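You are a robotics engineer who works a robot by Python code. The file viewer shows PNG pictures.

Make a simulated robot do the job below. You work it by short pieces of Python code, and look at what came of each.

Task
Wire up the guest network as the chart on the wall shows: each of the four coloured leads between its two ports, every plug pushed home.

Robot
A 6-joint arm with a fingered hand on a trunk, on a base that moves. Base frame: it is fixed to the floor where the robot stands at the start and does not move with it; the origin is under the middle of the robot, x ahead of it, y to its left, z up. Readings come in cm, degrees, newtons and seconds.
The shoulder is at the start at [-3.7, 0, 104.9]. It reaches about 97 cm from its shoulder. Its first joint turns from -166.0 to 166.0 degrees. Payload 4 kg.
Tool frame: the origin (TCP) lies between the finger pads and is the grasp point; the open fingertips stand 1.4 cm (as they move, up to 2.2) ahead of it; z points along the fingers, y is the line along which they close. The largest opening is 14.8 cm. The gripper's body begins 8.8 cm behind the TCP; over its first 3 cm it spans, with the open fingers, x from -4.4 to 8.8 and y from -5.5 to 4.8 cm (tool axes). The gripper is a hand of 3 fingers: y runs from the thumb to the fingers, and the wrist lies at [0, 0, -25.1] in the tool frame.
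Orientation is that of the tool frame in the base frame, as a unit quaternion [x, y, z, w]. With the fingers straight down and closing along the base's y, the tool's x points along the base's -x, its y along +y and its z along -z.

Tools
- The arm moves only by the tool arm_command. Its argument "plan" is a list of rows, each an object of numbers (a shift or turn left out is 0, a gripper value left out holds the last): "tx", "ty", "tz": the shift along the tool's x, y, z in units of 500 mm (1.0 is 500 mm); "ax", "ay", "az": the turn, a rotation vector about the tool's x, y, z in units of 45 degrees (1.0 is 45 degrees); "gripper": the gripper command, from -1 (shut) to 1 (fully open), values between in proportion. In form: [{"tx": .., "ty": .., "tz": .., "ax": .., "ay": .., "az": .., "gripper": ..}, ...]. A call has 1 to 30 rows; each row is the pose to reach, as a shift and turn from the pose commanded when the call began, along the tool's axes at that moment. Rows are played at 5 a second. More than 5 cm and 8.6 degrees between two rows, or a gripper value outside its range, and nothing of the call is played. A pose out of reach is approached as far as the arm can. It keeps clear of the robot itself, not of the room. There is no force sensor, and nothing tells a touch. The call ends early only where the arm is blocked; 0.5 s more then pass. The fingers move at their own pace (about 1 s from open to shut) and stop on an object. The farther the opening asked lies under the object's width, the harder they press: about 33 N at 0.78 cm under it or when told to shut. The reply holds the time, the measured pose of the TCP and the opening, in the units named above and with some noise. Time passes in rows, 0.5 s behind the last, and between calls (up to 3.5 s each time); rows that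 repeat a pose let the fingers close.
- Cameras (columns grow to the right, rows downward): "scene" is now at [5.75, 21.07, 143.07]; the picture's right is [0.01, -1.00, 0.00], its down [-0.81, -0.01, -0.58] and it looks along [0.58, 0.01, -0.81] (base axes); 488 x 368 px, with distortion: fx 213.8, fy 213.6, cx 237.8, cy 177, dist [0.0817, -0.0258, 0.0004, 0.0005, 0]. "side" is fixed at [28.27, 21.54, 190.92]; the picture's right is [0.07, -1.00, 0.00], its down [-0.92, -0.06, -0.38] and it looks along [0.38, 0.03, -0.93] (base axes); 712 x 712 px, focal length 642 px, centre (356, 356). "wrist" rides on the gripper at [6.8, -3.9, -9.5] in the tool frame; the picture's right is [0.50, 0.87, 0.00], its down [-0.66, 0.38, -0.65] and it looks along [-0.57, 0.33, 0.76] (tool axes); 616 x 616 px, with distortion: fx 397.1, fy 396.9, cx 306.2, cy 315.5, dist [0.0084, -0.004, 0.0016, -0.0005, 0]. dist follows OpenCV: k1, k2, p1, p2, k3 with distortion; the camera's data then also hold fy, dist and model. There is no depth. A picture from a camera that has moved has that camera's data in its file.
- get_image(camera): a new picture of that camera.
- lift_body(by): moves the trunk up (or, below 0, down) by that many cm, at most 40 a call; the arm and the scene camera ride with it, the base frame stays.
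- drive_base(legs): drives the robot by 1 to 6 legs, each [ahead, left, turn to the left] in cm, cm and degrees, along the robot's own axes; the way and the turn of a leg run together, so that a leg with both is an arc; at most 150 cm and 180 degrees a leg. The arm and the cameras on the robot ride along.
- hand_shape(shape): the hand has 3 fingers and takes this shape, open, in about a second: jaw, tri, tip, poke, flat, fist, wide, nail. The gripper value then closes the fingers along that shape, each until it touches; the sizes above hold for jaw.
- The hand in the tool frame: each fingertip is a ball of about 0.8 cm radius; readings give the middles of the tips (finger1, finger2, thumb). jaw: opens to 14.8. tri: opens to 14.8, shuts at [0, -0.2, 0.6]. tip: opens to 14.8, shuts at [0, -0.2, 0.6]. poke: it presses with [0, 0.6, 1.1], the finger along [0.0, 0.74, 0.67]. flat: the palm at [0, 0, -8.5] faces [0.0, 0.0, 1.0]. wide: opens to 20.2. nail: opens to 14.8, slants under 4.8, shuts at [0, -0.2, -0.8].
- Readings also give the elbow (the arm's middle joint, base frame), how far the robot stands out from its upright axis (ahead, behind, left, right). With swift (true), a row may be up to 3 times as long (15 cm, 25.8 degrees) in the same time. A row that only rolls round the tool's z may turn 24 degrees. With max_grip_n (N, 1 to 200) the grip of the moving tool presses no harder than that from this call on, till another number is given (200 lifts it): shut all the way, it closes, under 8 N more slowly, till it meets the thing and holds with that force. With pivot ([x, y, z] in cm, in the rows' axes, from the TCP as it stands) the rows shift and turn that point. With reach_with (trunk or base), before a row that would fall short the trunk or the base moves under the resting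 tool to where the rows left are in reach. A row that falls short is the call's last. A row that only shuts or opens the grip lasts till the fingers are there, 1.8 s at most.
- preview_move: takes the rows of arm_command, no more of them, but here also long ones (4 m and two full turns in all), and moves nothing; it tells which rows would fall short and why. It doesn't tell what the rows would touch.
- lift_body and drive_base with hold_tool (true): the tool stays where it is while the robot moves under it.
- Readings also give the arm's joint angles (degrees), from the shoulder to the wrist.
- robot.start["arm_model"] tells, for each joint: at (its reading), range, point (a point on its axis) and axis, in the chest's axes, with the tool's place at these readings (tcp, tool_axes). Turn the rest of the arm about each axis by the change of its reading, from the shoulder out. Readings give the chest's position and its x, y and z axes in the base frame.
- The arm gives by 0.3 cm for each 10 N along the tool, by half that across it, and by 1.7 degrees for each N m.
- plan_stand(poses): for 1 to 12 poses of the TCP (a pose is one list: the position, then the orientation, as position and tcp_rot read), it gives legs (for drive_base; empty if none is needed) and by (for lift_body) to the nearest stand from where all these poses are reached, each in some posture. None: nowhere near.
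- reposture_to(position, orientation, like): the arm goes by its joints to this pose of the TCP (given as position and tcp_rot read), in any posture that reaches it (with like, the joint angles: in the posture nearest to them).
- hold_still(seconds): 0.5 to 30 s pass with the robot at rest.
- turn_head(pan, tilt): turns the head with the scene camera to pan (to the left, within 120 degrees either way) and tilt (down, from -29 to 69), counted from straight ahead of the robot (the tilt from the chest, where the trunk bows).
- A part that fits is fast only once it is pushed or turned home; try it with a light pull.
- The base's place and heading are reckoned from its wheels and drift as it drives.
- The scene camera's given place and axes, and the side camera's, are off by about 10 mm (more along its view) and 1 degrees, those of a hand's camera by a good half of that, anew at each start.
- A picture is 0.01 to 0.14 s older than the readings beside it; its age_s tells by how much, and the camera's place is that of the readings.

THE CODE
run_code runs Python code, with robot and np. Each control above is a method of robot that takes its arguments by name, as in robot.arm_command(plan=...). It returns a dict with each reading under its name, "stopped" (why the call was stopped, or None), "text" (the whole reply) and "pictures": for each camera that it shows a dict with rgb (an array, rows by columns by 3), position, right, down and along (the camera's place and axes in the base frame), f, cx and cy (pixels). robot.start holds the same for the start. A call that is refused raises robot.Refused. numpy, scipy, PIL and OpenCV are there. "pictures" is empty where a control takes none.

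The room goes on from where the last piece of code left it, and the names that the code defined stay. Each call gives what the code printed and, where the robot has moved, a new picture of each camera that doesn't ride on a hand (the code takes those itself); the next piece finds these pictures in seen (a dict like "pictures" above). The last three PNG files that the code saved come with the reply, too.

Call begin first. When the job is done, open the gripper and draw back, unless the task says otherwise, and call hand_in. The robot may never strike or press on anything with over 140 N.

Request:
begin()

```text
The code runs in /workdir/runs/start0.
t: 0.0
position: [38.91, -7.32, 103.24]
tcp_rot: [0.0, 1.0, -0.001, -0.001]
grip_width: 14.76
shape: jaw
fingertips: [[7.11, 4.11, 0.64], [-7.15, 4.14, 0.61], [0.08, -8.23, 0.58]]
joint angles: [11.0, 0.8, 0.0, 106.4, 2.2, 62.7, -101.8]
elbow: [7.1, -0.7, 140.82]
trunk travel left (down, up): [-20.0, 11.7]
robot x, y, heading: [-0.11, 0.06, 0.1]
stands out: [47.2, 30.9, 33.4, 26.0]
chest position: [-6.63, -0.01, 105.42]
chest axes: [[0.9839, 0.0, -0.1789], [0.0, 1.0, 0.0], [0.1789, 0.0, 0.9839]]
head pan, tilt: [0.5, 54.5]
at 0 s; pictures: scene, side
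```

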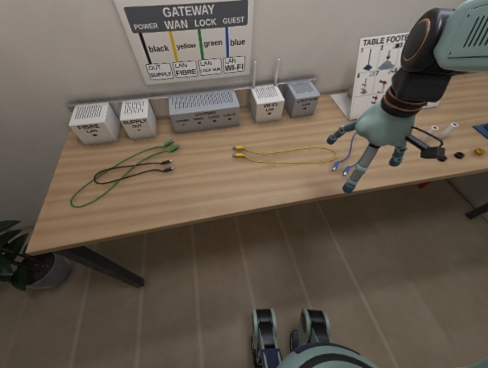

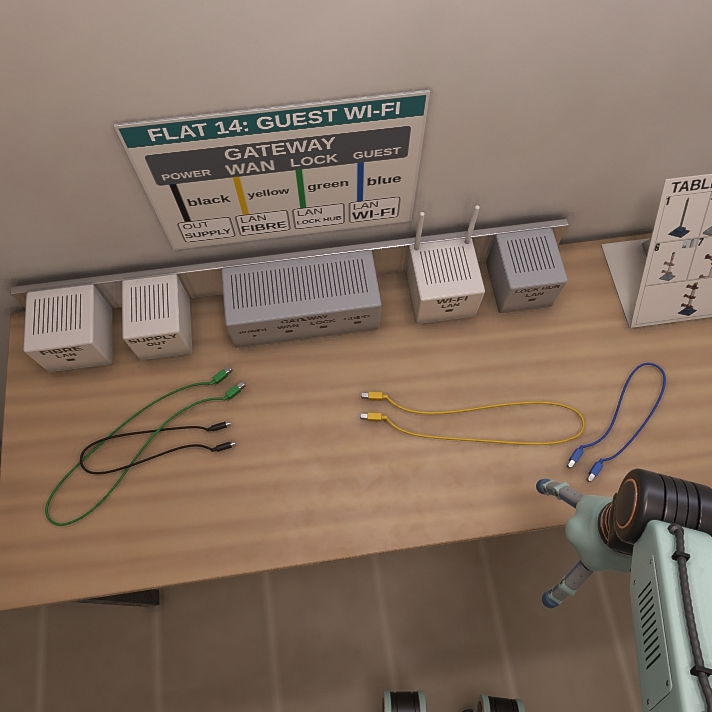

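```python
import pprint, os
from PIL import Image
s=robot.start
for k,v in s.items():
    if k!='pictures': print(k, v)
for c,p in s['pictures'].items():
    print(c,{k:(v if k!='rgb' else v.shape) for k,v in p.items()})
def crop(p,box,sc,name):
    im=Image.fromarray(p['rgb'] if isinstance(p,dict) else p).crop(box)
    im=im.resize((int(im.width*sc),int(im.height*sc)),Image.LANCZOS); im.save(name)
crop(s['pictures']['side'],(0,70,600,400),2.5,'a.png')
crop(s['pictures']['side'],(0,330,712,560),2.2,'b.png')
r=robot.get_image(camera='wrist')
print(r['text'])
Image.fromarray(r['pictures']['wrist']['rgb']).save('c.png')
print({k:(v if k!='rgb' else v.shape) for k,v in r['pictures']['wrist'].items()})
```

```text
stopped None
text t: 0.0
position: [38.91, -7.32, 103.24]
tcp_rot: [0.0, 1.0, -0.001, -0.001]
grip_width: 14.76
shape: jaw
fingertips: [[7.11, 4.11, 0.64], [-7.15, 4.14, 0.61], [0.08, -8.23, 0.58]]
joint angles: [11.0, 0.8, 0.0, 106.4, 2.2, 62.7, -101.8]
elbow: [7.1, -0.7, 140.82]
trunk travel left (down, up): [-20.0, 11.7]
robot x, y, heading: [-0.11, 0.06, 0.1]
stands out: [47.2, 30.9, 33.4, 26.0]
chest position: [-6.63, -0.01, 105.42]
chest axes: [[0.9839, 0.0, -0.1789], [0.0, 1.0, 0.0], [0.1789, 0.0, 0.9839]]
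head pan, tilt: [0.5, 54.5]
t 0.0
position [38.91, -7.32, 103.24]
tcp_rot [0.0, 1.0, -0.001, -0.001]
grip_width 14.76
shape jaw
fingertips [[7.11, 4.11, 0.64], [-7.15, 4.14, 0.61], [0.08, -8.23, 0.58]]
joint angles [11.0, 0.8, 0.0, 106.4, 2.2, 62.7, -101.8]
elbow [7.1, -0.7, 140.82]
trunk travel left (down, up) [-20.0, 11.7]
robot x, y, heading [-0.11, 0.06, 0.1]
stands out [47.2, 30.9, 33.4, 26.0]
chest position [-6.63, -0.01, 105.42]
chest axes [[0.9839, 0.0, -0.1789], [0.0, 1.0, 0.0], [0.1789, 0.0, 0.9839]]
head pan, tilt [0.5, 54.5]
arm_model {'at': [10.98, 0.85, 0.0, 106.38, 2.2, 62.66, -101.81], 'range': [[-164.0, 164.0], [-84.0, 118.0], [0.0, 0.0], [2.0, 147.0], [-164.0, 164.0], [-115.0, 115.0], [-172.0, 172.0]], 'point': [[3.0, 0.0, -16.75], [3.0, 0.0, 0.0], [3.16, -0.03, 11.23], [7.28, -0.83, 37.38], [18.75, -3.06, 37.74], [40.79, -7.33, 30.77], [42.04, -7.33, 23.89]], 'axis': [[0.0, 0.0, -1.0], [0.1904, 0.9817, 0.0], [0.0, 0.0, 0.0], [0.1904, 0.9817, 0.0], [0.9376, -0.1819, -0.2962], [0.2014, 0.9788, 0.0366], [0.1791, 0.0, -0.9838]], 'slides': [False, False, False, False, False, False, False], 'tcp': [45.28, -7.33, 6.11], 'tool_axes': [[-0.9838, 0.0001, -0.1791], [0.0001, 1.0, 0.0], [0.1791, 0.0, -0.9838]]}
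scene {'position': array([  5.75,  21.07, 143.07]), 'right': array([ 0.0088, -1.    ,  0.    ]), 'down': array([-0.8143, -0.0071, -0.5804]), 'along': array([ 0.5804,  0.0051, -0.8143]), 'f': 213.8, 'cx': 237.8, 'cy': 177.0, 'fy': 213.6, 'dist': array([ 0.0817, -0.0258,  0.0004,  0.0005,  0.    ]), 'model': 'radial', 'age_s': 0.054, 'rgb': (368, 488, 3)}
wrist {'position': array([ 32.17, -11.16, 112.82]), 'right': array([-4.996e-01,  8.663e-01, -1.000e-04]), 'down': array([0.6551, 0.3779, 0.6543]), 'along': array([ 0.5669,  0.3268, -0.7562]), 'f': 397.1, 'cx': 306.2, 'cy': 315.5, 'fy': 396.9, 'dist': array([ 0.0084, -0.004 ,  0.0016, -0.0005,  0.    ]), 'model': 'radial', 'age_s': 0.028, 'rgb': (616, 616, 3)}
side {'position': array([ 28.27,  21.54, 190.92]), 'right': array([ 0.0694, -0.9976,  0.    ]), 'down': array([-0.9228, -0.0642, -0.3799]), 'along': array([ 0.379 ,  0.0263, -0.925 ]), 'f': 641.5, 'cx': 356.0, 'cy': 356.0, 'age_s': 0.11, 'rgb': (712, 712, 3)}
taken
{'position': array([ 32.17, -11.16, 112.82]), 'right': array([-4.996e-01,  8.663e-01, -1.000e-04]), 'down': array([0.6551, 0.3779, 0.6543]), 'along': array([ 0.5669,  0.3268, -0.7562]), 'f': 397.1, 'cx': 306.2, 'cy': 315.5, 'fy': 396.9, 'dist': array([ 0.0084, -0.004 ,  0.0016, -0.0005,  0.    ]), 'model': 'radial', 'age_s': 0.028, 'rgb': (616, 616, 3)}
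at 0 s; pictures: a.png, b.png, c.png
```

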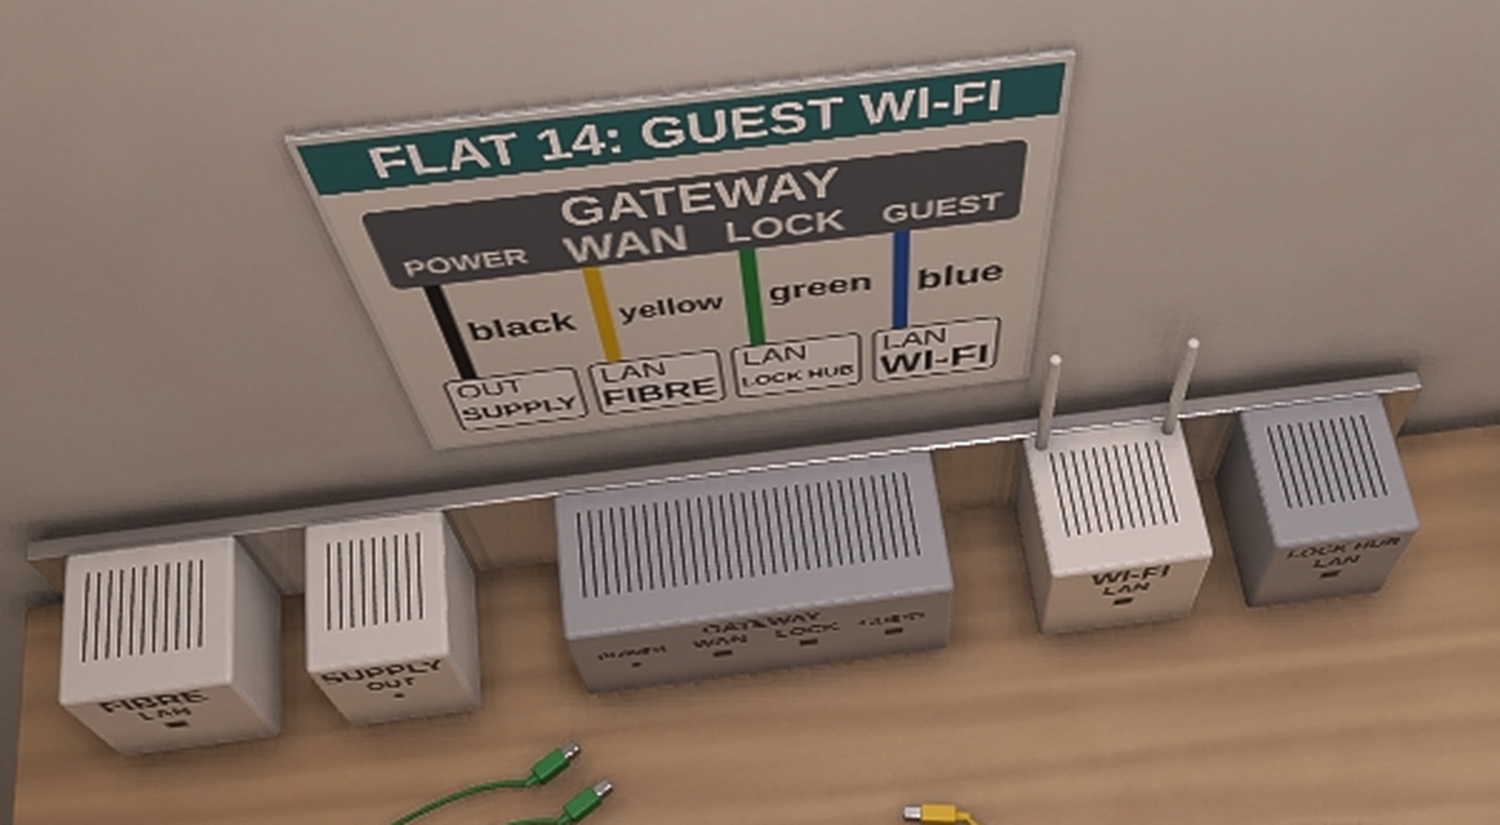

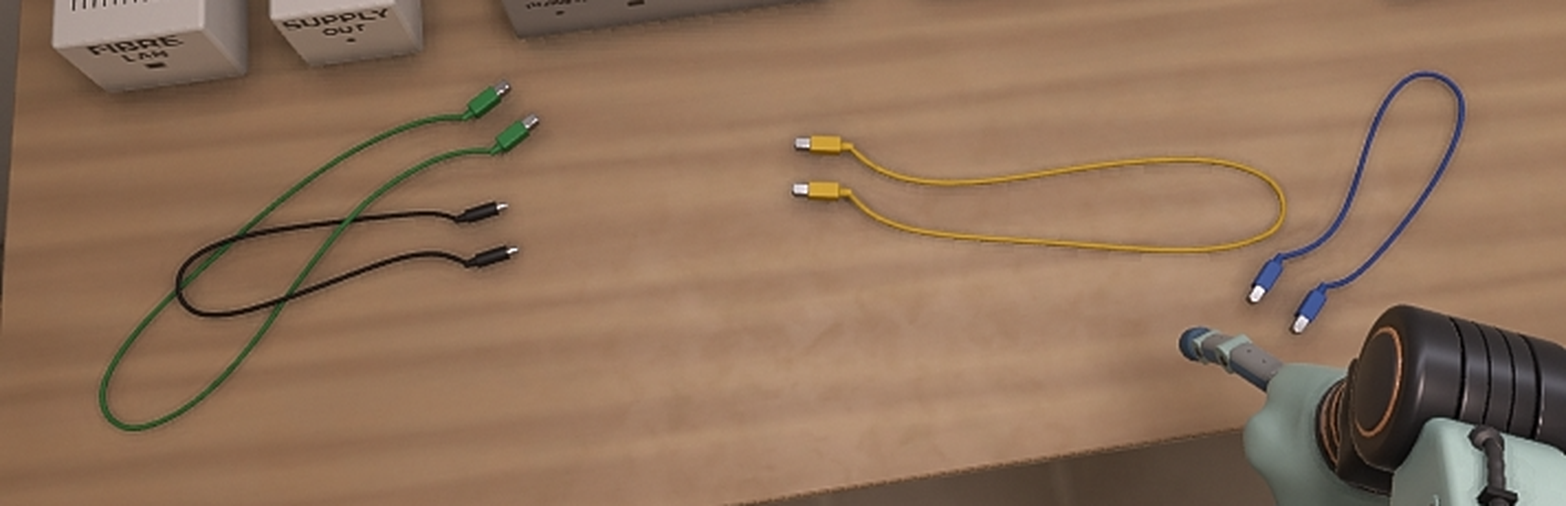

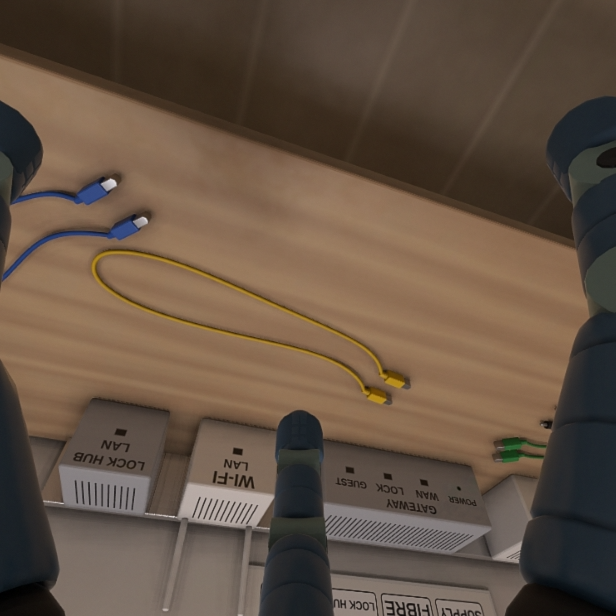

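```python
import cv2
from scipy.spatial.transform import Rotation as Rot
np.set_printoptions(precision=2,suppress=True,linewidth=150)
def KD(p):
    K=np.array([[p['f'],0,p['cx']],[0,p.get('fy',p['f']),p['cy']],[0,0,1.]])
    return K,np.array(p.get('dist',np.zeros(5)),float)
def RC(p): return np.array([p['right'],p['down'],p['along']],float).T
def ray(p,uv):
    K,D=KD(p)
    n=cv2.undistortPoints(np.array([[uv]],float),K,D)[0,0]
    d=RC(p)@np.array([n[0],n[1],1.]); return np.array(p['position'],float),d/np.linalg.norm(d)
def proj(p,X):
    K,D=KD(p); X=np.atleast_2d(np.array(X,float))
    Xc=(X-np.array(p['position']))@RC(p)
    return cv2.projectPoints(Xc,np.zeros(3),np.zeros(3),K,D)[0][:,0]
def tri(obs):
    A=np.zeros((3,3));b=np.zeros(3);rs=[ray(p,uv) for p,uv in obs]
    for o,d in rs:
        M=np.eye(3)-np.outer(d,d);A+=M;b+=M@o
    X=np.linalg.solve(A,b)
    return X,[round(float(np.linalg.norm(np.cross(X-o,d))),2) for o,d in rs]
def onz(p,uv,z):
    o,d=ray(p,uv); return o+d*(z-o[2])/d[2]
S0=s['pictures']['side'];W0=r['pictures']['wrist'];C0=s['pictures']['scene']
def a2(u,v): return (u/2.5,70+v/2.5)
def b2(u,v): return (u/2.2,330+v/2.2)
pts={'hub':(a2(1330,574),(120.5,432)),'wifi':(a2(1123,601),(237.5,451)),'guest':(a2(894,631),(350,469.5)),'lock':(a2(809,642),(388,476)),'wan':(a2(723,653),(424,482.5)),'power':(a2(636,664),(459,488)),
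'y1':(b2(826,144),(377,397)),'y2':(b2(824,190),(395,380)),'b1':(b2(1268,275),(124,229)),'b2':(b2(1312,302),(92,192))}
for k,(u1,u2) in pts.items():
    print(k,*tri([(S0,u1),(W0,u2)]))
```

```text
hub [87.61 -8.81 80.93] [0.52, 0.52]
wifi [84.16  7.3  80.95] [0.32, 0.32]
guest [80.27 24.74 81.08] [0.15, 0.15]
lock [78.85 31.1  81.16] [0.11, 0.11]
wan [77.48 37.46 81.23] [0.13, 0.13]
power [76.13 43.9  81.15] [0.1, 0.1]
y1 [67.05 20.62 77.42] [0.04, 0.04]
y2 [62.96 20.58 77.31] [0.11, 0.11]
b1 [ 58.95 -17.09  75.64] [0.39, 0.39]
b2 [ 57.14 -20.98  74.61] [0.41, 0.41]
at 0 s; pictures: none, as the robot has not moved
```

```python
import time,datetime
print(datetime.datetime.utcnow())
ims=[]
for sh in ['tip','nail']:
    rr=robot.hand_shape(shape=sh)
    print(sh,rr['grip_width'],rr['fingertips'])
    for g in [0,-0.4,-0.6,-0.7,-0.8,-0.9,-1]:
        rr=robot.arm_command(plan=[{'gripper':g}]*2)
        print(sh,g,rr['grip_width'],rr['fingertips'],rr['t'])
        if g in(-0.7,-1):
            ims.append(robot.get_image(camera='wrist')['pictures']['wrist']['rgb'])
Image.fromarray(np.vstack([np.hstack(ims[:2]),np.hstack(ims[2:])])).save('a.png')
print(rr['text']); print(rr['pictures'].keys())
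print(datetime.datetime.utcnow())
```

```text
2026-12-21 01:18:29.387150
tip 14.76 [[7.11, 4.11, 0.64], [-7.15, 4.14, 0.61], [0.08, -8.23, 0.58]]
tip 0 7.31 [[3.77, 2.18, 0.59], [-3.85, 2.19, 0.57], [-0.04, -4.53, 0.56]] 3.0
tip -0.4 4.52 [[2.57, 1.58, 0.62], [-2.56, 1.54, 0.63], [0.02, -3.0, 0.46]] 4.3
tip -0.6 2.83 [[1.86, 1.08, 0.65], [-1.85, 1.12, 0.51], [0.06, -2.33, 0.59]] 5.8
tip -0.7 2.17 [[1.45, 0.88, 0.53], [-1.56, 0.93, 0.62], [0.06, -1.92, 0.59]] 7.0
tip -0.8 1.41 [[1.14, 0.77, 0.63], [-1.17, 0.71, 0.66], [0.02, -1.48, 0.52]] 8.2
tip -0.9 0.58 [[0.94, 0.48, 0.45], [-0.86, 0.54, 0.51], [-0.07, -1.13, 0.56]] 9.6
tip -1 0.0 [[0.51, 0.39, 0.56], [-0.45, 0.37, 0.46], [0.0, -0.48, 0.53]] 10.6
nail 13.75 [[6.24, 3.62, 0.88], [-6.25, 3.53, 0.87], [-0.04, -7.6, 0.76]]
nail 0 7.2 [[3.74, 2.14, 0.6], [-3.72, 2.06, 0.58], [-0.01, -4.38, 0.62]] 13.7
nail -0.4 4.64 [[2.6, 1.5, -0.75], [-2.61, 1.48, -0.8], [0.0, -3.06, -0.75]] 14.8
nail -0.6 2.68 [[1.93, 1.1, -0.75], [-1.91, 1.14, -0.79], [-0.04, -2.17, -0.78]] 16.1
nail -0.7 2.17 [[1.65, 0.9, -1.01], [-1.58, 0.96, -0.91], [-0.02, -1.91, -0.87]] 17.2
nail -0.8 1.37 [[1.18, 0.77, -0.76], [-1.31, 0.75, -0.83], [0.01, -1.54, -0.8]] 18.4
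nail -0.9 0.72 [[0.92, 0.43, -0.8], [-1.01, 0.64, -0.91], [0.0, -1.17, -0.8]] 19.6
nail -1 0.02 [[0.55, 0.33, -0.84], [-0.64, 0.34, -0.86], [0.03, -0.52, -0.93]] 20.6
t: 20.6
position: [38.91, -7.32, 103.24]
tcp_rot: [0.0, 1.0, -0.001, -0.001]
grip_width: 0.02
shape: nail
fingertips: [[0.55, 0.33, -0.84], [-0.64, 0.34, -0.86], [0.03, -0.52, -0.93]]
joint angles: [11.0, 0.8, 0.0, 106.4, 2.2, 62.7, -101.8]
elbow: [7.1, -0.7, 140.82]
joints allow a turn about the tool's z of: [270.0, -70.0]
trunk travel left (down, up): [-20.0, 11.7]
robot x, y, heading: [-0.11, 0.06, 0.1]
stands out: [44.8, 30.9, 33.4, 26.0]
chest position: [-6.63, -0.01, 105.42]
chest axes: [[0.9839, 0.0, -0.1789], [0.0, 1.0, 0.0], [0.1789, 0.0, 0.9839]]
head pan, tilt: [0.5, 54.5]
dict_keys([])
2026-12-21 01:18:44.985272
at 21 s; pictures: scene, side, a.png
```

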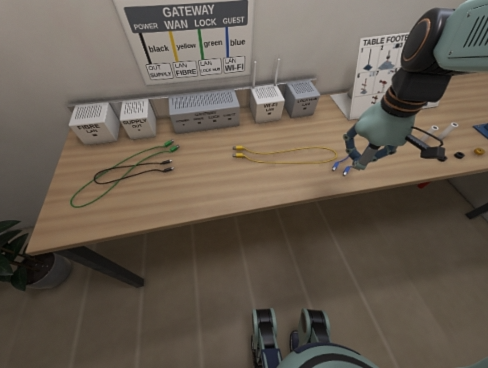

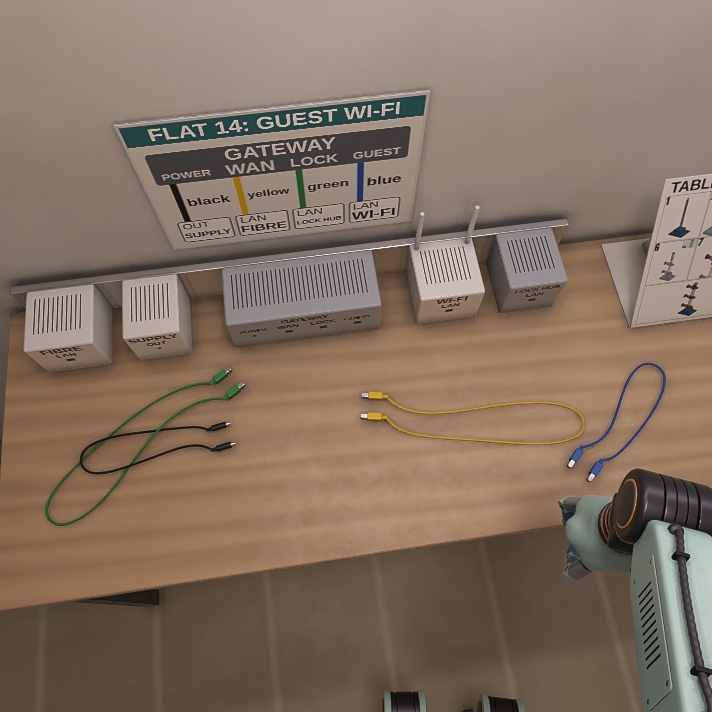

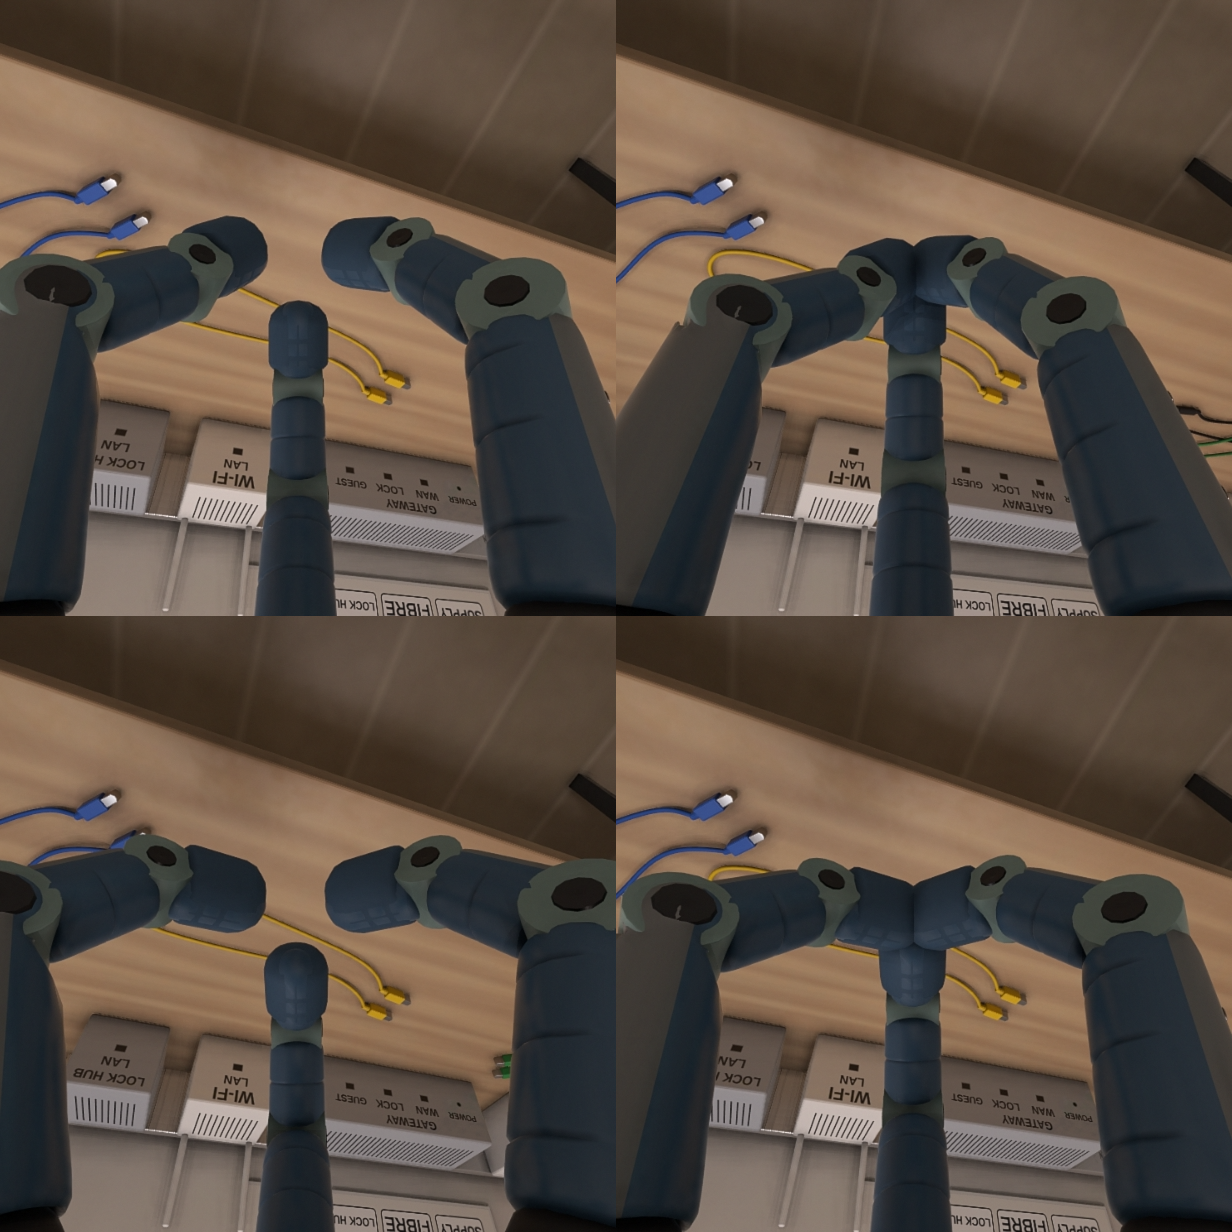

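```python
def wp(): return robot.get_image(camera='wrist')['pictures']['wrist']
ims=[]
for sh in ['jaw','tri']:
    rr=robot.hand_shape(shape=sh)
    for g in [-0.4,-0.7,-0.8,-0.9,-1]:
        rr=robot.arm_command(plan=[{'gripper':g}]*2)
        print(sh,g,rr['grip_width'],rr['fingertips'],rr['t'])
        if g in(-0.7,-1):
            ims.append(wp()['rgb'])
Image.fromarray(np.vstack([np.hstack(ims[:2]),np.hstack(ims[2:])])).save('a.png')
print(onz(S0,(0,610),76),onz(S0,(560,525),76),onz(S0,(5,330),76))
```

```text
jaw -0.4 4.45 [[2.5, 1.47, 0.64], [-2.5, 1.5, 0.56], [0.0, -2.87, 0.6]] 24.1
jaw -0.7 2.25 [[1.6, 0.95, 0.59], [-1.57, 0.92, 0.6], [0.02, -1.86, 0.64]] 25.6
jaw -0.8 1.41 [[1.27, 0.66, 0.55], [-1.27, 0.71, 0.55], [-0.06, -1.45, 0.68]] 26.9
jaw -0.9 0.68 [[0.89, 0.54, 0.49], [-0.88, 0.52, 0.54], [0.05, -1.03, 0.63]] 28.1
jaw -1 0.01 [[0.47, 0.26, 0.56], [-0.57, 0.33, 0.47], [0.02, -0.49, 0.47]] 29.2
tri -0.4 4.43 [[2.48, 1.45, 0.54], [-2.59, 1.54, 0.59], [0.04, -3.03, 0.59]] 32.8
tri -0.7 2.1 [[1.37, 0.87, 0.46], [-1.32, 0.85, 0.57], [0.01, -1.82, 0.63]] 34.1
tri -0.8 1.43 [[1.26, 0.75, 0.57], [-1.35, 0.79, 0.61], [0.03, -1.51, 0.61]] 35.4
tri -0.9 0.74 [[0.66, 0.4, 0.37], [-0.66, 0.45, 0.37], [0.04, -0.87, 0.5]] 36.8
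tri -1 0.0 [[0.45, 0.25, 0.55], [-0.5, 0.22, 0.49], [0.02, -0.47, 0.5]] 37.9
[25.61 80.79 76.  ] [ 45.98 -12.97  76.  ] [76.08 94.15 76.  ]
at 38 s; pictures: scene, side, a.png
```

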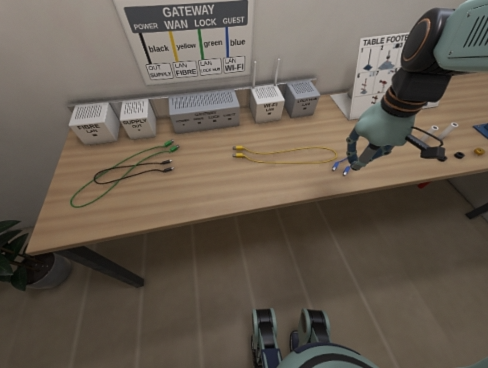

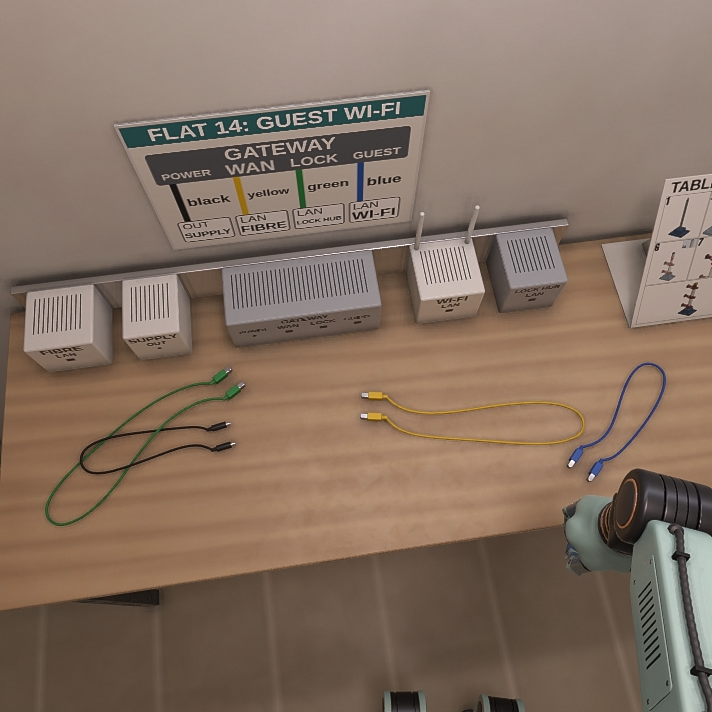

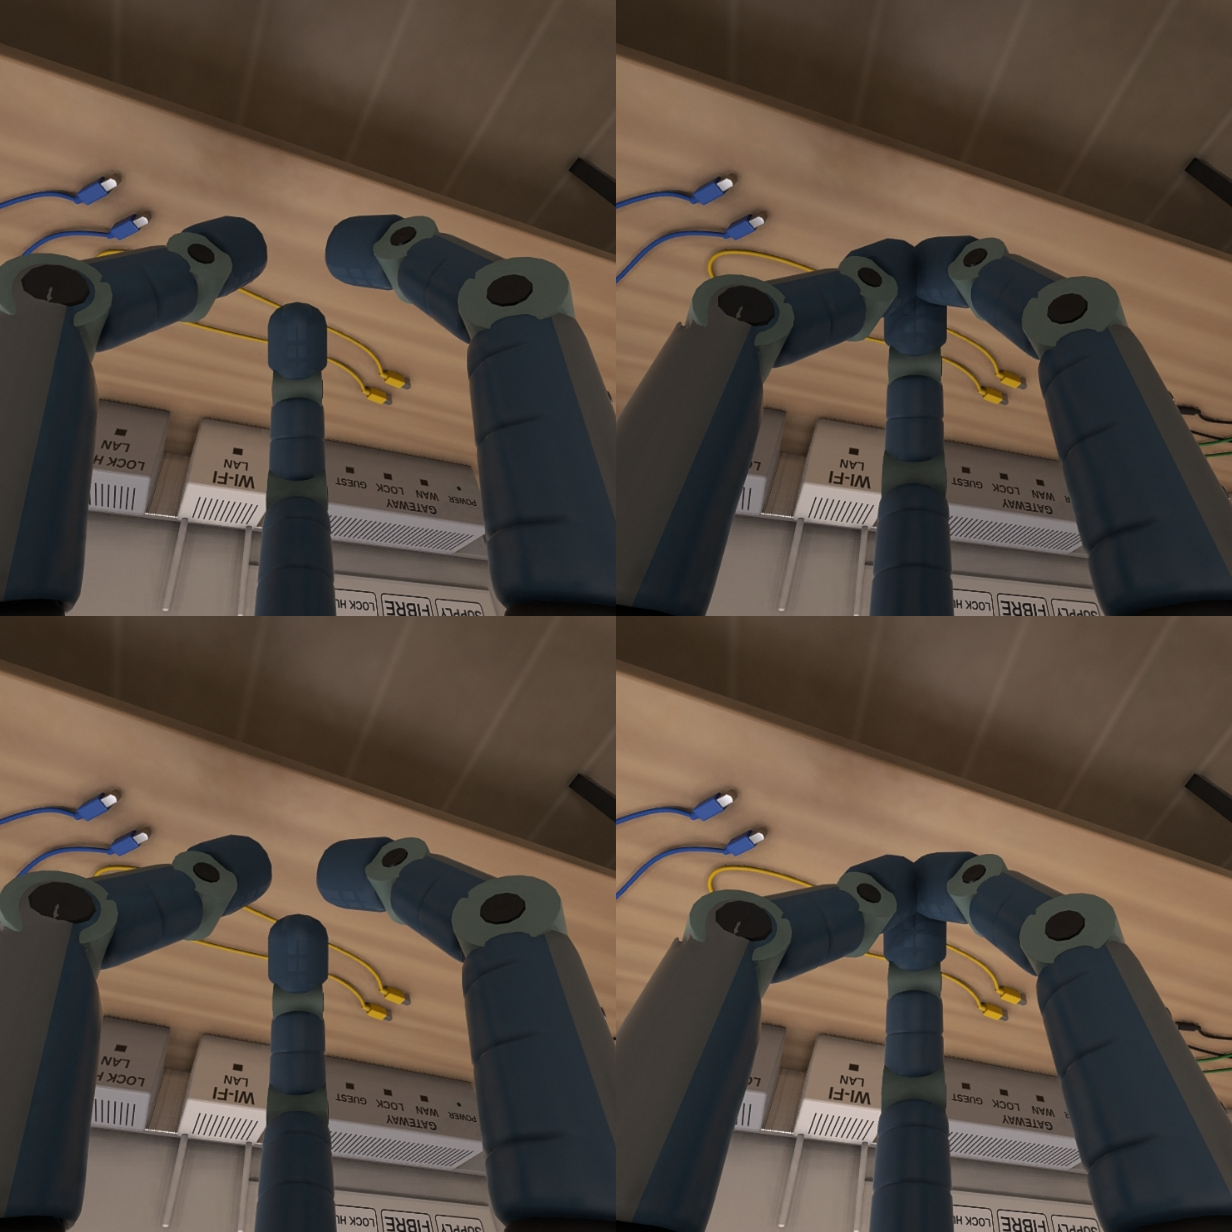

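```python
Pt=dict(W0)
Rt0=Rot.from_quat(s['tcp_rot']).as_matrix(); p0=np.array(s['position'])
camR=Rt0.T@RC(W0); camP=Rt0.T@(W0['position']-p0)
print(camR,camP)
Pt.update(position=camP,right=camR[:,0],down=camR[:,1],along=camR[:,2])
def onplane(p,uv,n,c):
    o,d=ray(p,uv); n=np.array(n,float); return o+d*(c-n@o)/(n@d)
for nm,uv in [('dip',(403,235)),('pip',(508,289))]:
    for off in (0.8,1.0):
        X=onplane(Pt,uv,(0.5,-0.866,0),off); print(nm,off,X,'r',X[0]*.866+X[1]*.5)
for nm,uv in [('dip',(200,253)),('pip',(55,286))]:
    for off in (0.8,1.0):
        X=onplane(Pt,uv,(1,0,0),off); print(nm,off,X)
print(proj(Pt,[[1.6,.95,.6],[-1.6,.93,.6],[0,-1.87,.6]]))
```

```text
[[ 0.5  -0.65 -0.57]
 [ 0.87  0.38  0.33]
 [-0.   -0.66  0.75]] [ 6.76 -3.86 -9.56]
dip 0.8 [ 3.43  1.06 -0.14] r 3.496583368173117
dip 1.0 [ 3.54  0.89 -0.46] r 3.5110140158474925
pip 0.8 [ 4.7   1.79 -3.49] r 4.96436726261987
pip 1.0 [ 4.77  1.6  -3.69] r 4.9292238776430715
dip 0.8 [ 0.8  -3.49 -1.02]
dip 1.0 [ 1.   -3.5  -1.31]
pip 0.8 [ 0.8  -5.62 -3.82]
pip 1.0 [ 1.   -5.56 -4.01]
[[357.78 267.16]
 [305.24 332.55]
 [251.97 266.57]]
at 38 s; pictures: none, as the robot has not moved
```

```python
robot.hand_shape(shape='jaw')
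robot.arm_command(plan=[{'gripper':1}]*2)
rr=robot.drive_base(legs=[[0,0,12.1],[12,14,0]])
print(rr['text'])
Image.fromarray(wp()['rgb'][::-1,::-1]).save('a.png')
```

```text
t: 42.5
position: [48.59, 17.33, 103.21]
tcp_rot: [-0.105, 0.994, 0.0, 0.0]
grip_width: 14.69
shape: jaw
fingertips: [[7.1, 4.09, 0.56], [-7.06, 4.12, 0.63], [-0.04, -8.16, 0.59]]
joint angles: [11.0, 0.8, 0.0, 106.4, 2.2, 62.7, -101.8]
elbow: [15.84, 16.88, 140.77]
trunk travel left (down, up): [-20.0, 11.7]
robot x, y, heading: [9.01, 16.04, 11.7]
stands out: [47.2, 30.9, 33.4, 26.0]
chest position: [2.33, 14.85, 105.36]
chest axes: [[0.9624, 0.2042, -0.179], [-0.2076, 0.9782, -0.0002], [0.175, 0.0373, 0.9839]]
head pan, tilt: [0.5, 54.5]
at 42 s; pictures: scene, side, a.png
```

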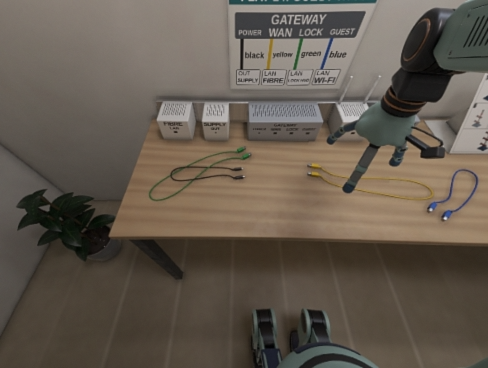

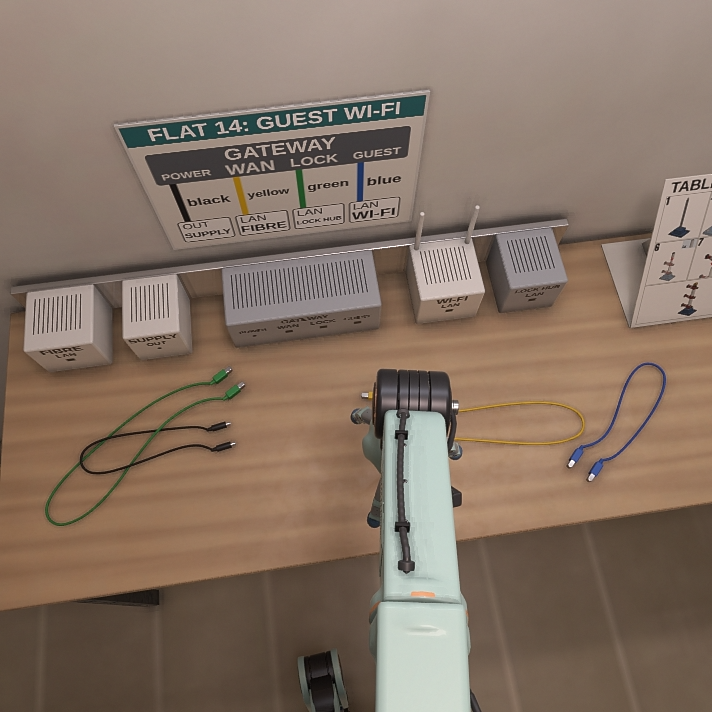

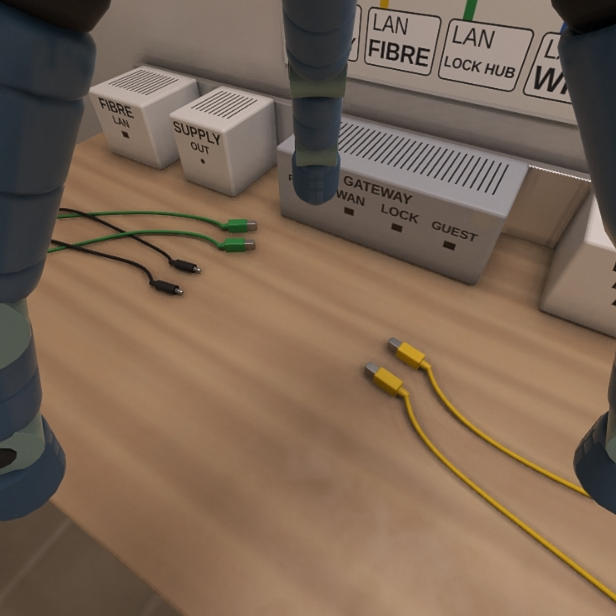

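```python
from scipy.spatial.transform import Slerp
def Rz(a): return Rot.from_euler('z',a,degrees=True).as_matrix()
def Ry(a): return Rot.from_euler('y',a,degrees=True).as_matrix()
def Rx(a): return Rot.from_euler('x',a,degrees=True).as_matrix()
BT=Rz(12.2)   # table frame -> base
RD=np.diag([-1.,1,-1])
def pose(r): return BT.T@np.array(r['position'],float), BT.T@Rot.from_quat(r['tcp_rot']).as_matrix()
def toT(p):
    q=dict(p)
    for k in('position','right','down','along'): q[k]=BT.T@np.array(p[k],float)
    return q
class St: pass
G=St(); G.p,G.R=pose(rr); G.g=1; G.last=rr
def ang(Ra,Rb): return np.degrees(np.linalg.norm(Rot.from_matrix(Ra.T@Rb).as_rotvec()))
def sync(n=3):
    ps=[];Rs=[]
    for i in range(n):
        r=robot.hold_still(seconds=0.5); p,R=pose(r); ps.append(p);Rs.append(R)
    G.p=np.mean(ps,0);G.R=Rot.from_matrix(Rs).mean().as_matrix();G.last=r
def rowof(p,R,g=None):
    d=G.R.T@(p-G.p)/50; a=np.degrees(Rot.from_matrix(G.R.T@R).as_rotvec())/45
    row=dict(tx=d[0],ty=d[1],tz=d[2],ax=a[0],ay=a[1],az=a[2])
    if g is not None: row['gripper']=g
    return {k:float(v) for k,v in row.items()}
def play(seq,**kw):
    # seq: list of (p,R,g)
    for i in range(0,len(seq),30):
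        ch=seq[i:i+30]
        r=robot.arm_command(plan=[rowof(*c) for c in ch],**kw)
        G.p,G.R=np.array(ch[-1][0],float),ch[-1][1]; G.last=r
        for c in ch:
            if c[2] is not None: G.g=c[2]
        if r['stopped']:
            print('STOPPED',r['text']); sync(); raise RuntimeError('stopped')
    return r
def interp(p0,R0,p,R,step,astep):
    n=int(max(1,np.ceil(np.linalg.norm(p-p0)/step),np.ceil(ang(R0,R)/astep)))
    rv=Rot.from_matrix(R0.T@R).as_rotvec()
    return [(p0+(p-p0)*k/n,R0@Rot.from_rotvec(rv*k/n).as_matrix(),None) for k in range(1,n+1)]
def goto(p=None,R=None,g=None,step=3.0,astep=7.0,hold=0,v=True,**kw):
    p=G.p if p is None else np.array(p,float); R=G.R if R is None else R
    seq=[(a,b,g) for a,b,_ in interp(G.p,G.R,p,R,step,astep)]
    seq+=[seq[-1]]*hold
    r=play(seq,**kw); pm,Rm=pose(r)
    if v: print('at',pm,'err',pm-p,'ang %.2f'%ang(R,Rm),'w',r['grip_width'],'q',r['joint angles'])
    return r
def preview(p,R):
    return robot.preview_move(plan=[rowof(np.array(p,float),R)])['text']
def shot():
    r=robot.get_image(camera='wrist'); q=toT(r['pictures']['wrist'])
    # tool pose implied by the camera's given place
    Rc=Rot.from_matrix(RC(q)).as_matrix()
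    q['Rt']=Rc@camR0.T; q['pt']=q['position']-q['Rt']@camP0
    q['pc']=G.p.copy(); q['Rc']=G.R.copy(); q['g']=G.g
    return q
camR0=Rot.from_matrix(camR).as_matrix(); camP0=camP.copy()
sync(); print(G.p,G.R)
views=[shot()]
for p,R in [((54,12,96),Rz(-30)@RD),((62,12,92),Rz(-30)@RD),((60,0,94),Rz(10)@RD),((60,26,94),Rz(-65)@RD),((60,26,94),Rz(-20)@RD)]:
    goto(p,R,hold=2); views.append(shot())
    print(views[-1]['pt']-G.p, ang(views[-1]['Rt'],G.R))
def grid(ims,nc,name,flip=True):
    ims=[(i['rgb'] if isinstance(i,dict) else i) for i in ims]
    if flip: ims=[i[::-1,::-1] for i in ims]
    while len(ims)%nc: ims.append(np.zeros_like(ims[0]))
    Image.fromarray(np.vstack([np.hstack(ims[i:i+nc]) for i in range(0,len(ims),nc)])).save(name)
grid(views,3,'a.png')
```

```text
[ 51.17   6.68 103.21] [[-1.  0.  0.]
 [ 0.  1.  0.]
 [ 0.  0. -1.]]
at [54.08 11.96 96.24] err [ 0.08 -0.04  0.24] ang 0.27 w 14.69 q [2.7, 8.7, 0.0, 108.1, 0.4, 53.1, -63.1]
[ 0.07 -0.01 -0.05] 0.4138497034569174
at [61.85 12.04 92.08] err [-0.15  0.04  0.08] ang 0.33 w 14.69 q [2.1, 22.3, 0.0, 93.4, 0.3, 54.3, -62.6]
[-0.19 -0.04 -0.  ] 0.38643037353104964
at [60.13  0.   93.86] err [ 0.13  0.   -0.14] ang 0.24 w 14.69 q [16.1, 21.0, 0.0, 92.7, 3.5, 56.5, -118.1]
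[ 0.04  0.15 -0.09] 0.18867916254805597
at [60.21 25.88 94.08] err [ 0.21 -0.12  0.08] ang 0.21 w 14.69 q [-14.0, 20.3, 0.0, 93.6, -3.1, 56.2, -9.5]
[ 0.12 -0.13  0.09] 0.3010396288134075
at [60.06 25.85 94.05] err [ 0.06 -0.15  0.05] ang 0.26 w 14.69 q [-14.0, 20.1, 0.0, 93.9, -2.9, 55.9, -54.9]
[ 0.01 -0.11  0.02] 0.0943145157495668
at 53 s; pictures: scene, side, a.png
```

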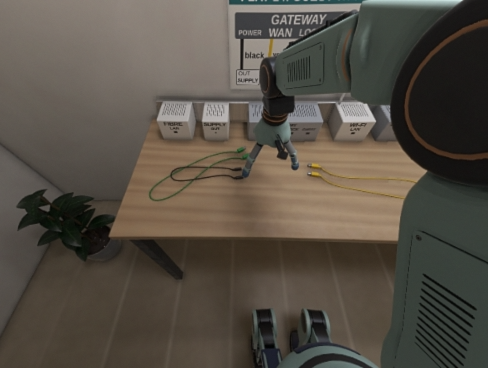

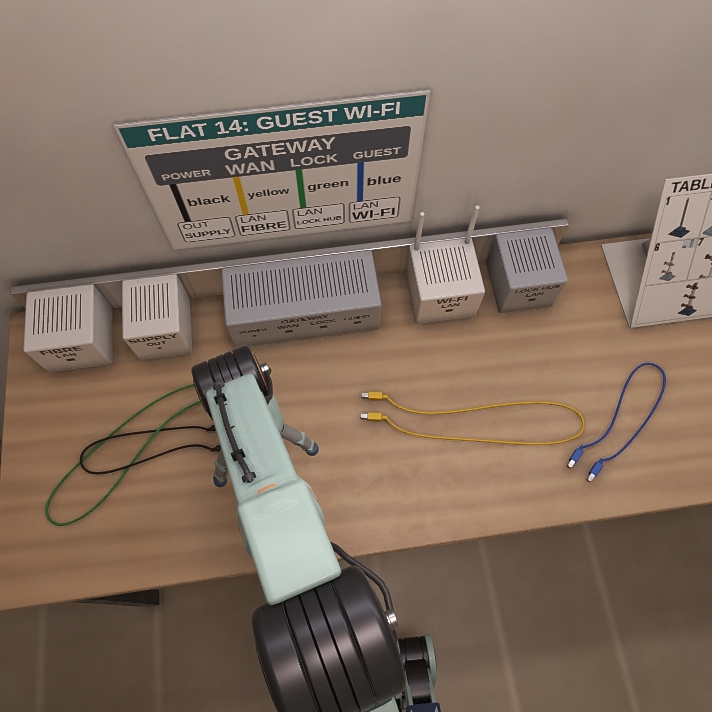

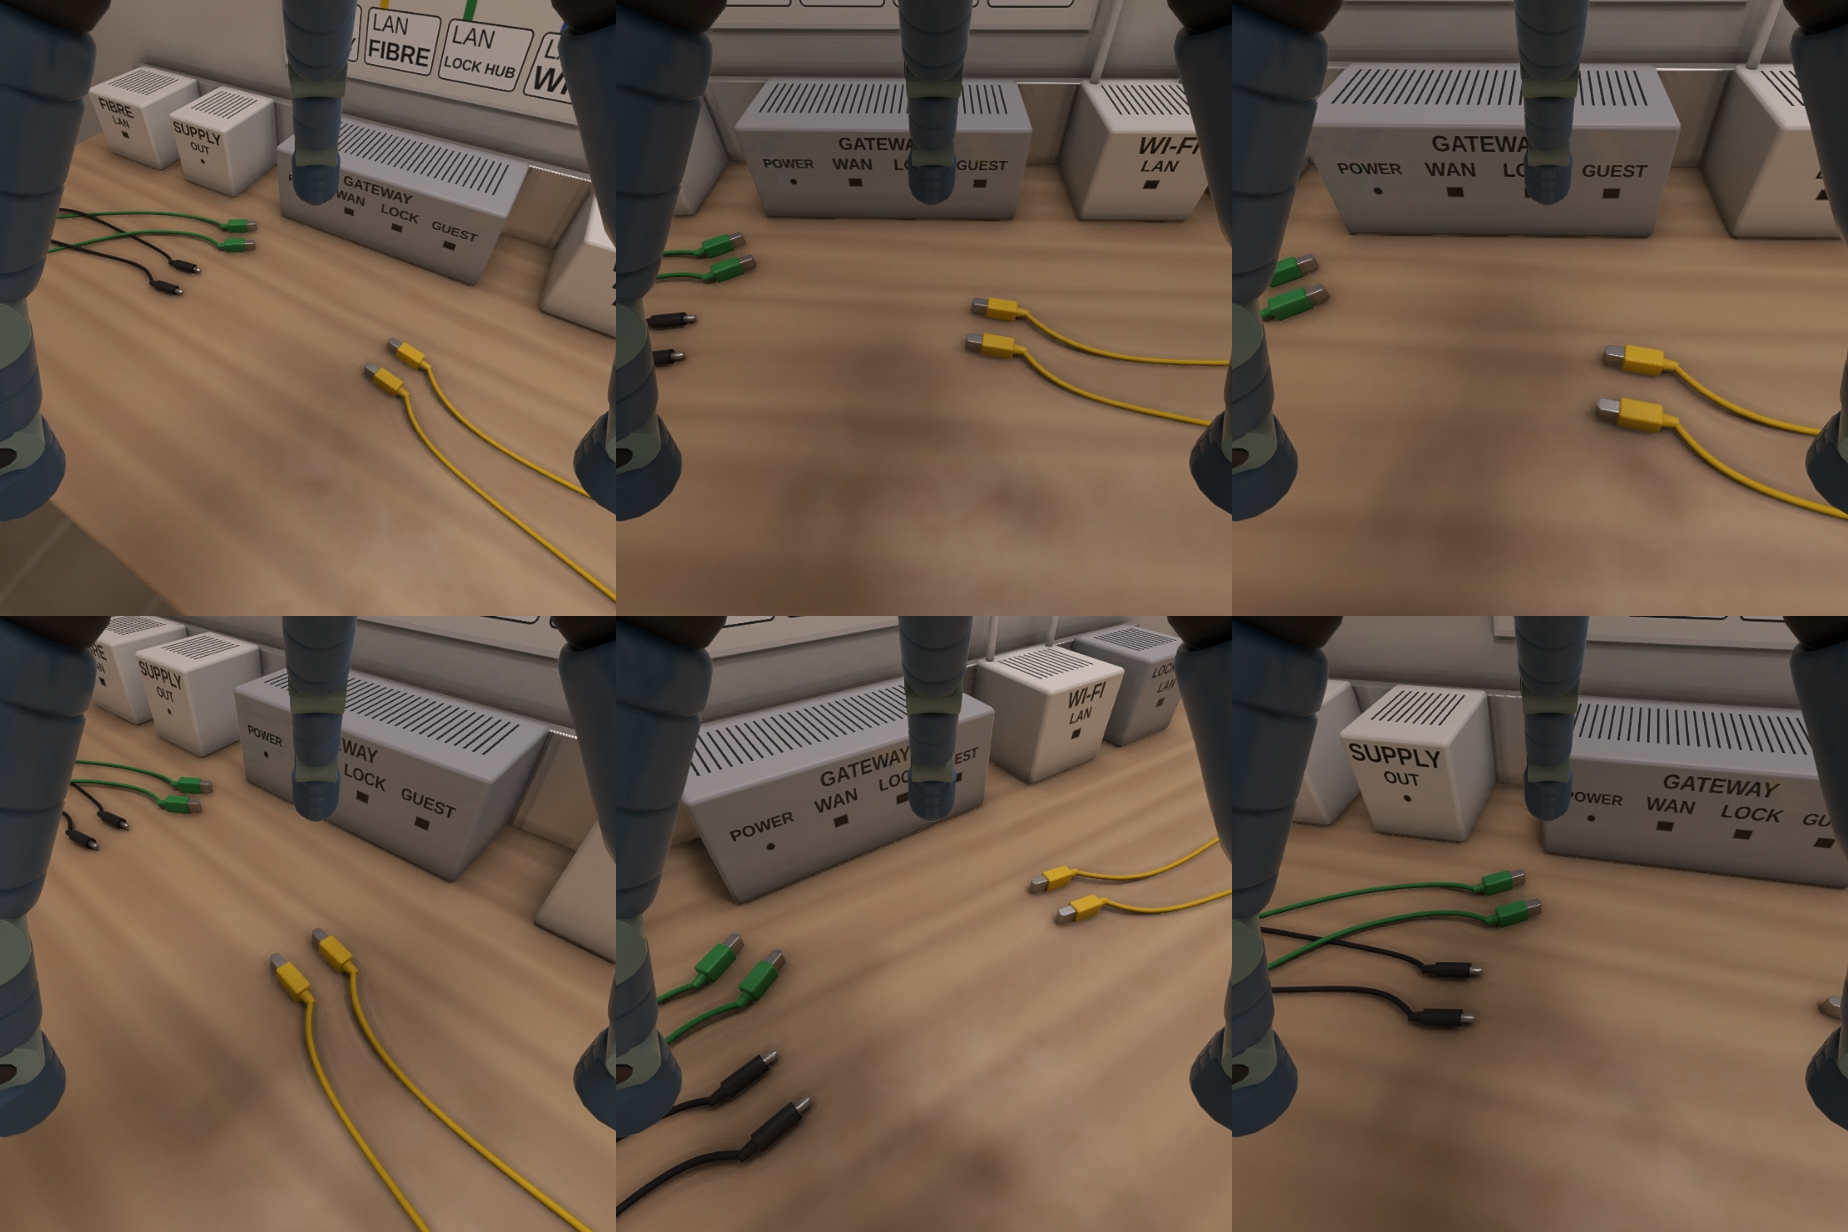

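```python
def Rg(yaw,th): return Rz(yaw)@Ry(-th)@Rz(-150)@RD
for p,R in [((66,22,90),Rz(-30)@Ry(-15)@RD),((66,9,86),Rz(-30)@RD),((68,5,83),Rz(-60)@RD),((68,5,84),Rz(-110)@RD),((66,22,90),Rg(30,0)),((66,20,90),Rg(30,15))]:
    goto(p,R,hold=2); views.append(shot())
grid(views[6:],3,'a.png')
print(preview((70,15,88),Rg(0,45)))
print(preview((70,15,88),Rg(40,45)))
```

```text
at [66.03 22.1  90.  ] err [0.03 0.1  0.  ] ang 0.39 w 14.69 q [-12.8, 24.2, 0.0, 95.9, -18.8, 40.0, -34.3]
at [66.08  8.95 85.96] err [ 0.08 -0.05 -0.04] ang 0.27 w 14.69 q [5.2, 32.6, 0.0, 85.8, 1.3, 51.1, -66.2]
at [67.95  4.86 83.22] err [-0.05 -0.14  0.22] ang 0.36 w 14.69 q [9.0, 38.8, 0.0, 79.3, 2.3, 51.8, -40.3]
at [67.98  4.97 84.17] err [-0.02 -0.03  0.17] ang 0.13 w 14.69 q [8.9, 37.9, 0.0, 79.1, 2.0, 52.8, 9.9]
at [65.87 22.05 90.14] err [-0.13  0.05  0.14] ang 0.34 w 14.69 q [-8.7, 30.0, 0.0, 83.3, -2.2, 56.5, 39.6]
at [65.99 19.98 90.16] err [-0.01 -0.02  0.16] ang 0.09 w 14.69 q [-3.4, 22.4, 0.0, 98.5, 10.4, 35.8, 25.2]
would fall short: row 1 (row 1: the arm can't take that pose from this posture; short by 2.1 cm and 13.0 degrees; another posture of the arm reaches the last pose; with reach_with the robot looks for a place from which the rows are in reach)
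fingertips at the last pose, as now bent (base frame): [[71.3, 30.7, 93.5], [64.3, 21.9, 84.8], [61.3, 35.8, 84.8]]
every row is in reach
fingertips at the last pose, as now bent (base frame): [[69.1, 34.3, 93.5], [69.3, 23.0, 84.8], [58.1, 31.8, 84.8]]
at 62 s; pictures: scene, side, a.png
```

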